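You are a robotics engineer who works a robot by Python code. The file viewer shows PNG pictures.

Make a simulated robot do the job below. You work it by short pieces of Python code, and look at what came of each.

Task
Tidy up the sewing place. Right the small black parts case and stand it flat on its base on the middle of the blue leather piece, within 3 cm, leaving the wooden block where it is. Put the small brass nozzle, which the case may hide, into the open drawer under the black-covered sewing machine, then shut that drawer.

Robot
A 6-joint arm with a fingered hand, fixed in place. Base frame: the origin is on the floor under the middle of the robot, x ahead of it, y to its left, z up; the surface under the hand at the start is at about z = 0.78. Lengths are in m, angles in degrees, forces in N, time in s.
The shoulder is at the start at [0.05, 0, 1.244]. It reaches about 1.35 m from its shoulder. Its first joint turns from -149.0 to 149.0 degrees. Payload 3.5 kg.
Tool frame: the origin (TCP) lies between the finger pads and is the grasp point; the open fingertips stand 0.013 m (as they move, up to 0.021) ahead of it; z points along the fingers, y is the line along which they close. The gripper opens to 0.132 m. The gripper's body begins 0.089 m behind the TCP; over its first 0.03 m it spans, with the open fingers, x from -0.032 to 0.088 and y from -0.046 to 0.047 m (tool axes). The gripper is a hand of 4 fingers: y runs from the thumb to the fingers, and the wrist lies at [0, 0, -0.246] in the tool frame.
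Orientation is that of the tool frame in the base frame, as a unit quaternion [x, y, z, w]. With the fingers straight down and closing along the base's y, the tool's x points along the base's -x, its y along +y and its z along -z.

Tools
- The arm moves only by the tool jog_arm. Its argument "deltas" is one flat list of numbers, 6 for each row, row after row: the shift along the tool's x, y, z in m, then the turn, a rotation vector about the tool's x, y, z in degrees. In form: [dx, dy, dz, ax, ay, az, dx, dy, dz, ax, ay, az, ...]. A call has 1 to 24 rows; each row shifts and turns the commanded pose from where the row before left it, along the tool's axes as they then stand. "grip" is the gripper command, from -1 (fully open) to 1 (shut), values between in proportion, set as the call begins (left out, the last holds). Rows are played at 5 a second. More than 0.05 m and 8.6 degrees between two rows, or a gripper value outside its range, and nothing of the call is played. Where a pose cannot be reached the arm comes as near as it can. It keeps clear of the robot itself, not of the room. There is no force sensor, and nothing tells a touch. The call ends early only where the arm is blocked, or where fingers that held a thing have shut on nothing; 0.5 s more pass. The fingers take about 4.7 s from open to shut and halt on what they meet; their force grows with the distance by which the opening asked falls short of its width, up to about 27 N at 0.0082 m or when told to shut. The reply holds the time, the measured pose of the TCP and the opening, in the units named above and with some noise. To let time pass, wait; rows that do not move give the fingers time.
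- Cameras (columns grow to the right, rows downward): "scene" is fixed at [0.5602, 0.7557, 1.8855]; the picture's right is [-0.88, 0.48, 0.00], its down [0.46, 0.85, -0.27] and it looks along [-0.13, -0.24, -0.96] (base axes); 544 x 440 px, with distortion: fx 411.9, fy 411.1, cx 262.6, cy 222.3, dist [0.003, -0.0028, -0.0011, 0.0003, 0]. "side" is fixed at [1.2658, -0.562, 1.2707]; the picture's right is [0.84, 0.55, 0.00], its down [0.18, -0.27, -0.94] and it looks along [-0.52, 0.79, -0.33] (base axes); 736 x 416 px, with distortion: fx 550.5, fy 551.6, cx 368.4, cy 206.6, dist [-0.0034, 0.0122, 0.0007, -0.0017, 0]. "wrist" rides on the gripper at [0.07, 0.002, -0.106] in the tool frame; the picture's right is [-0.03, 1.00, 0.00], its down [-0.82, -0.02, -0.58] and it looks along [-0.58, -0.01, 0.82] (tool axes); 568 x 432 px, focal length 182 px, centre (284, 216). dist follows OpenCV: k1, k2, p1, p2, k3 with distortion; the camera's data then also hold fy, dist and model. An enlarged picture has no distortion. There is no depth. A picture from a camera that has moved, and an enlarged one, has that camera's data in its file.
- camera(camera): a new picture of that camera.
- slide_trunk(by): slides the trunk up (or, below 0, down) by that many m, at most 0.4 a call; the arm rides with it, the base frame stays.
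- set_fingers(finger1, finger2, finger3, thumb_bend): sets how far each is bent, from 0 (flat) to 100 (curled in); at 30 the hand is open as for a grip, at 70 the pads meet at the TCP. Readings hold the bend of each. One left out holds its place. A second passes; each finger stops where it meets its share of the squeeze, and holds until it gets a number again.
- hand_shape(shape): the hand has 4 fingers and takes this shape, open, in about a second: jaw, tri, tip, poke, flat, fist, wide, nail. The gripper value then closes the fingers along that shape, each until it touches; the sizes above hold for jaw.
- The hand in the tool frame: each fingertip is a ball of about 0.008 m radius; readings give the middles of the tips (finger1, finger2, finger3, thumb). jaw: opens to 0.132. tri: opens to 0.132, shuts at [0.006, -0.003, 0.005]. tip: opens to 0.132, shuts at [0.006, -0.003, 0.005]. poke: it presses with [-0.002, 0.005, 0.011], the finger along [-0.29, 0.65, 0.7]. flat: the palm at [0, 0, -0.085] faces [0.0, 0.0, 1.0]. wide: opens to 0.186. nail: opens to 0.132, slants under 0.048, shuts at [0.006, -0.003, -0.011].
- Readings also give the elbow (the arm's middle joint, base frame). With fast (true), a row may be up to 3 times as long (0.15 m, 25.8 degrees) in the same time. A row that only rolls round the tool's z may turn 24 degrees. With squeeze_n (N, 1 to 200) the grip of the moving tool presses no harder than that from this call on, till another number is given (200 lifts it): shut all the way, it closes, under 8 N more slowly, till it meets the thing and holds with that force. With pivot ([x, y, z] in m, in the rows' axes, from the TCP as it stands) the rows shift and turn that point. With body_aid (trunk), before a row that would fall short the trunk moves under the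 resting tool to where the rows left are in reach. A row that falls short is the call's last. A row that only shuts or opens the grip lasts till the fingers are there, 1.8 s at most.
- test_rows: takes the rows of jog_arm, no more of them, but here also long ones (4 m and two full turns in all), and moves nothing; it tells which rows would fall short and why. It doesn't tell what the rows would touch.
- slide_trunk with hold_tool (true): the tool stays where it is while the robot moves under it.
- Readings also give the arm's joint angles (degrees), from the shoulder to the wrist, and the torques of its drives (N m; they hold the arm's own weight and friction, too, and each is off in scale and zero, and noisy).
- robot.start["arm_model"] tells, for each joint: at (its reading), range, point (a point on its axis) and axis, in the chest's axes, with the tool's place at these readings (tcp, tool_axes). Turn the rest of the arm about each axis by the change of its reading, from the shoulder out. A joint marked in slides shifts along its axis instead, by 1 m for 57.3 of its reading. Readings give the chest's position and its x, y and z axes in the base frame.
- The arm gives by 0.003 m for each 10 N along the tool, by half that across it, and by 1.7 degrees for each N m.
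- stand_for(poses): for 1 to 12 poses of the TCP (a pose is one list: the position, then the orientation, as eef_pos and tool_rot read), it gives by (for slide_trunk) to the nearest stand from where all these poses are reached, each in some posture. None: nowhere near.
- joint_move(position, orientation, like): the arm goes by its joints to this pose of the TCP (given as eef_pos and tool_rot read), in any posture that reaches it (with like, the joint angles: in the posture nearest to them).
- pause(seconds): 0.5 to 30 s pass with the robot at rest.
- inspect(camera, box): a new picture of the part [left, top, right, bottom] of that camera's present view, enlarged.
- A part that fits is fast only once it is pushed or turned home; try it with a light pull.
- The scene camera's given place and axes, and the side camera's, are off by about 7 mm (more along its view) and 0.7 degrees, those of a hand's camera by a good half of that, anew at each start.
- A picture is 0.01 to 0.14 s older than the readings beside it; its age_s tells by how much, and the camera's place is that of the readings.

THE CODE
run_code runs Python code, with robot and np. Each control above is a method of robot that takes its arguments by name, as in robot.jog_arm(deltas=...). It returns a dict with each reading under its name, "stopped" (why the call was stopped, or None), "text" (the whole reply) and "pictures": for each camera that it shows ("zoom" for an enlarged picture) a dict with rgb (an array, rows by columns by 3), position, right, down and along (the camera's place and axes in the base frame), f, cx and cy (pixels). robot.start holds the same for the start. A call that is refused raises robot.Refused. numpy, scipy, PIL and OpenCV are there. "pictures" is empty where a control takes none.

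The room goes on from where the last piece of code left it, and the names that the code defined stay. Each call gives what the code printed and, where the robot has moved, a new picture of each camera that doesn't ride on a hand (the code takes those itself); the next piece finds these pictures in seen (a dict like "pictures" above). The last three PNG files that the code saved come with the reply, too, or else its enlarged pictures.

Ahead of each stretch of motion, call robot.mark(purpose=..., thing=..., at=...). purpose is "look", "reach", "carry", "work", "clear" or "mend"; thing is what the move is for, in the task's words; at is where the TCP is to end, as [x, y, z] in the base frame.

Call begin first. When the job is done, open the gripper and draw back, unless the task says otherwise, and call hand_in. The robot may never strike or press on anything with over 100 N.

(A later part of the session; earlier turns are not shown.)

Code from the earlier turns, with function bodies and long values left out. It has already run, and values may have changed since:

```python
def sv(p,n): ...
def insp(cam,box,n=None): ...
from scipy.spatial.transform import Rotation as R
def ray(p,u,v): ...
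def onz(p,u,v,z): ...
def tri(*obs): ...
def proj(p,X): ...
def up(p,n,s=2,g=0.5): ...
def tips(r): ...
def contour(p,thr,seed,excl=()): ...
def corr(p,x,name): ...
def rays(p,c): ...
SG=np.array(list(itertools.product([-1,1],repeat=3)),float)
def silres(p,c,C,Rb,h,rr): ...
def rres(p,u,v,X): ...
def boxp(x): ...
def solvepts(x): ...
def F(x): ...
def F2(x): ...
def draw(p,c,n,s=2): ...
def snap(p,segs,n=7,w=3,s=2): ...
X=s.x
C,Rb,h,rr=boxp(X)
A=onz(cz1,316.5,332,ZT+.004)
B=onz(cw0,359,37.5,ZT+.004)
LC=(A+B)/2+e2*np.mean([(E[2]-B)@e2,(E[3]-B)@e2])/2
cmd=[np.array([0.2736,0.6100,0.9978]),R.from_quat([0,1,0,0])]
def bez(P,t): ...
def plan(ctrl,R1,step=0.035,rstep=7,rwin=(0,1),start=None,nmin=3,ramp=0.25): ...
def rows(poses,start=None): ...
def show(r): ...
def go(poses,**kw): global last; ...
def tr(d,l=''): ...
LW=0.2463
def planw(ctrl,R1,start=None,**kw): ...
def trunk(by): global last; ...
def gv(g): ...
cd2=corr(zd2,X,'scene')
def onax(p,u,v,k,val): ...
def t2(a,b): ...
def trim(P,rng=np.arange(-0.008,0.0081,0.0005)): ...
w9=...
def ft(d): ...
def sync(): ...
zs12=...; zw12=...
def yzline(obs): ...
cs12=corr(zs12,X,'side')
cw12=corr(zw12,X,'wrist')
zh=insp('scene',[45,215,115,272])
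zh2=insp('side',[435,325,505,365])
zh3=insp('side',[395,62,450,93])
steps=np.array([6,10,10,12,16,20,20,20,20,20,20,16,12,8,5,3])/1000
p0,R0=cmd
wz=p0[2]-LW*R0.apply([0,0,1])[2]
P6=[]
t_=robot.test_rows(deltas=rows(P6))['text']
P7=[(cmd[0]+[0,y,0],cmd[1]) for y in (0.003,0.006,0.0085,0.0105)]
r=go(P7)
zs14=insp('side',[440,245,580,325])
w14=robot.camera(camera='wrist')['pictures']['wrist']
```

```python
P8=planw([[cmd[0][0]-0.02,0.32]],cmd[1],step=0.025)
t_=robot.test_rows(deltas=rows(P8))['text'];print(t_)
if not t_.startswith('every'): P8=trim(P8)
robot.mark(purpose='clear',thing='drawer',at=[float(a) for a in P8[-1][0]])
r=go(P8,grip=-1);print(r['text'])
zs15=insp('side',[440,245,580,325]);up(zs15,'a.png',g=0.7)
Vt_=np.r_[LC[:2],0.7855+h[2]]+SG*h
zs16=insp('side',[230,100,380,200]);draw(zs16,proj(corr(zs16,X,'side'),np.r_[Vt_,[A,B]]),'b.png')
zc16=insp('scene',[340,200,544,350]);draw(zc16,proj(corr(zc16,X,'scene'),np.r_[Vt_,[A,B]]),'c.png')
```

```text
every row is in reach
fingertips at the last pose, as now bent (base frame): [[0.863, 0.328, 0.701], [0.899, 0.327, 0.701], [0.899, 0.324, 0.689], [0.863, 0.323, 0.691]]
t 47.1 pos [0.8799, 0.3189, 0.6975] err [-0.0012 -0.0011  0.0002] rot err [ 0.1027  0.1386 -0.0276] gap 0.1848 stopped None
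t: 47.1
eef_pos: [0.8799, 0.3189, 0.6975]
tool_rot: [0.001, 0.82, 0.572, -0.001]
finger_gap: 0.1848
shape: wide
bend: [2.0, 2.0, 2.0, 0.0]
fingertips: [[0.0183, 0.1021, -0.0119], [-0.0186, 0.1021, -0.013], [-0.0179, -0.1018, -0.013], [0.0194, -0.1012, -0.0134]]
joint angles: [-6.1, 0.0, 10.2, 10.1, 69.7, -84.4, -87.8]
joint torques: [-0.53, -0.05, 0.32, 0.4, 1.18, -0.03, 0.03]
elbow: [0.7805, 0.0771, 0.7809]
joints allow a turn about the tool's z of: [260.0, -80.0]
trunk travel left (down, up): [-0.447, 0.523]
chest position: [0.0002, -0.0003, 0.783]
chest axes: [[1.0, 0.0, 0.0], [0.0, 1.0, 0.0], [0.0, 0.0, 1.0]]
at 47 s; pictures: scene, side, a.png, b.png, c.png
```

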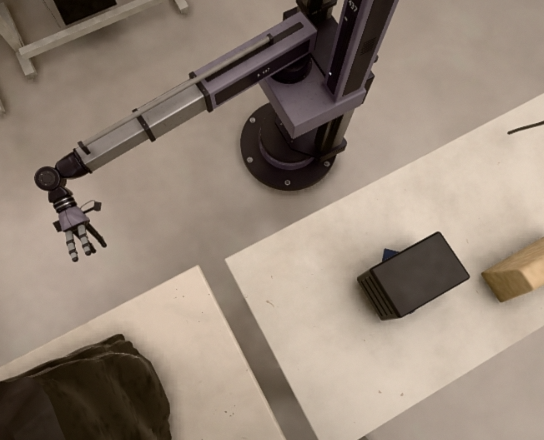

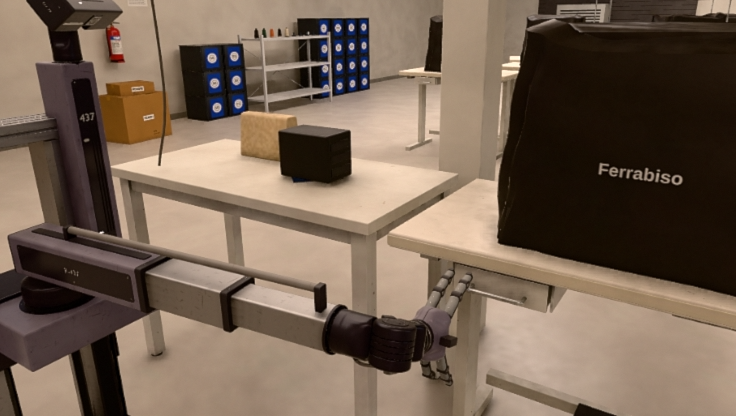

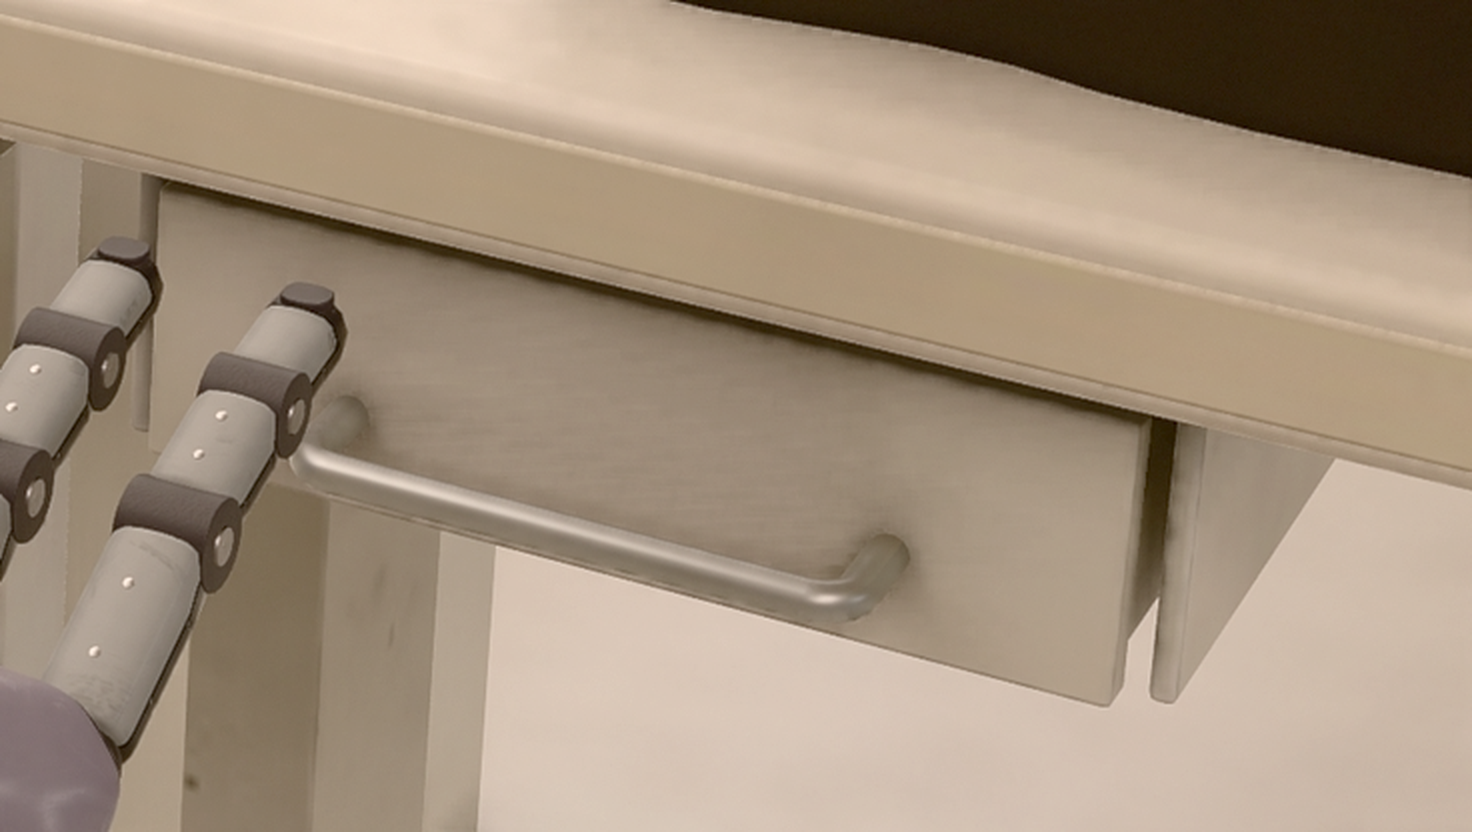

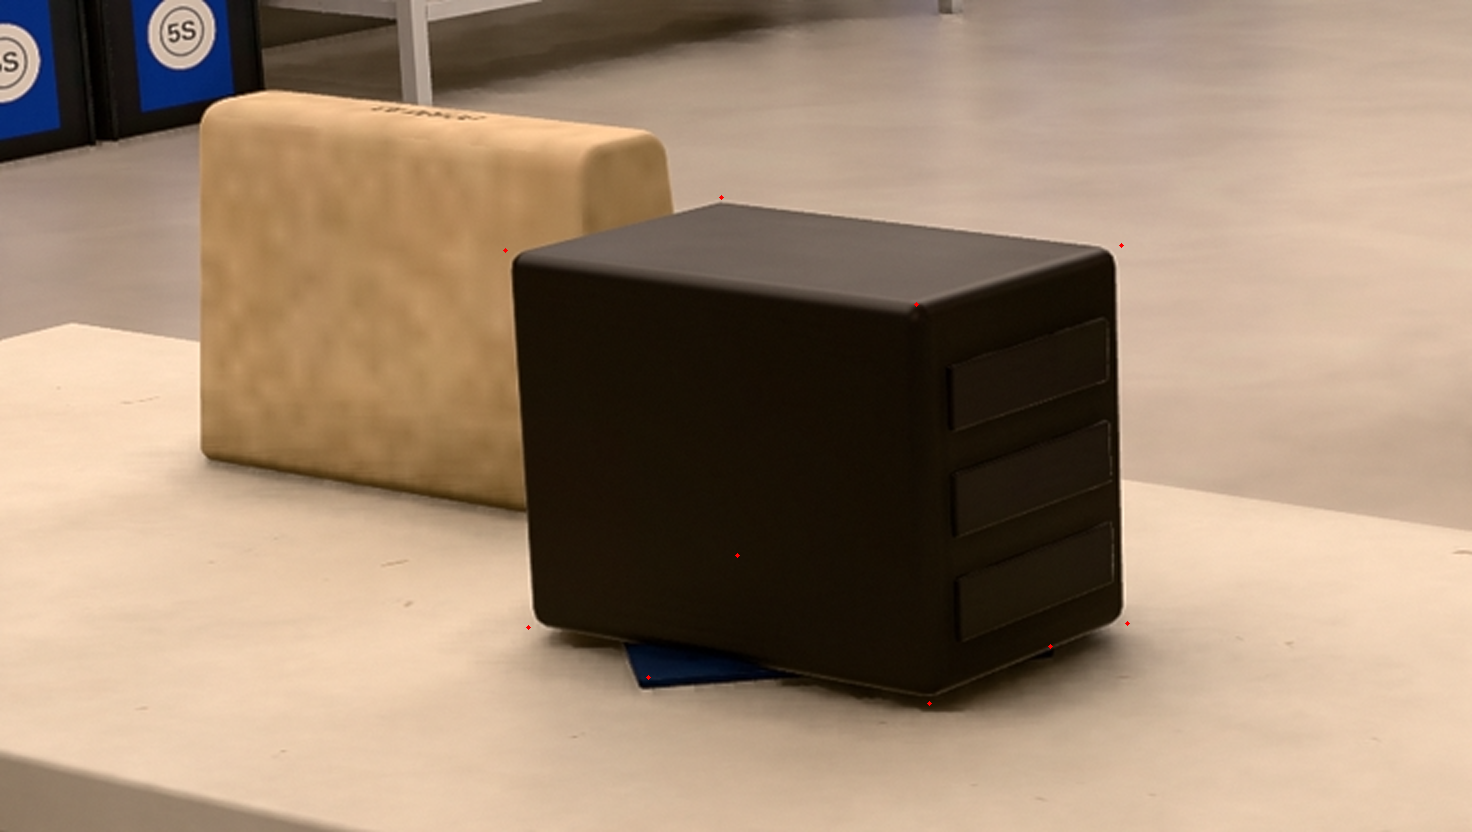

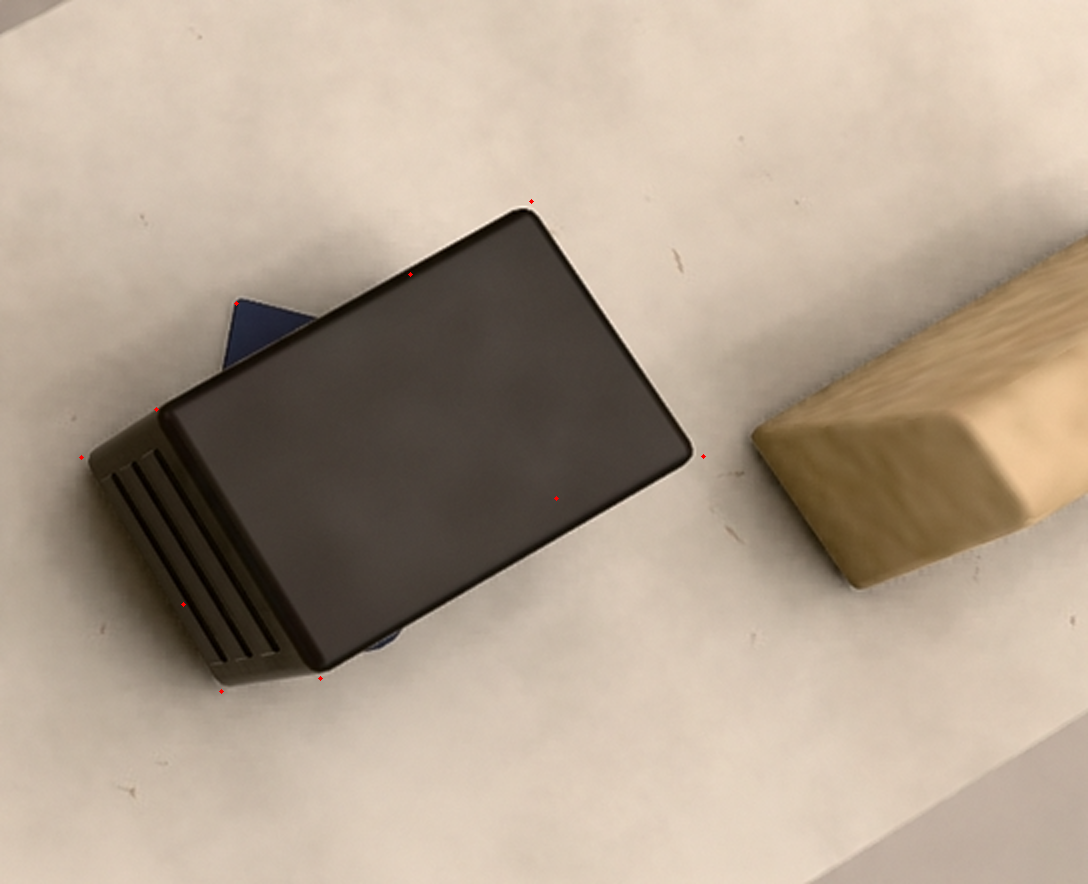

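Request:
hand_in()

```text
Handed in.
```

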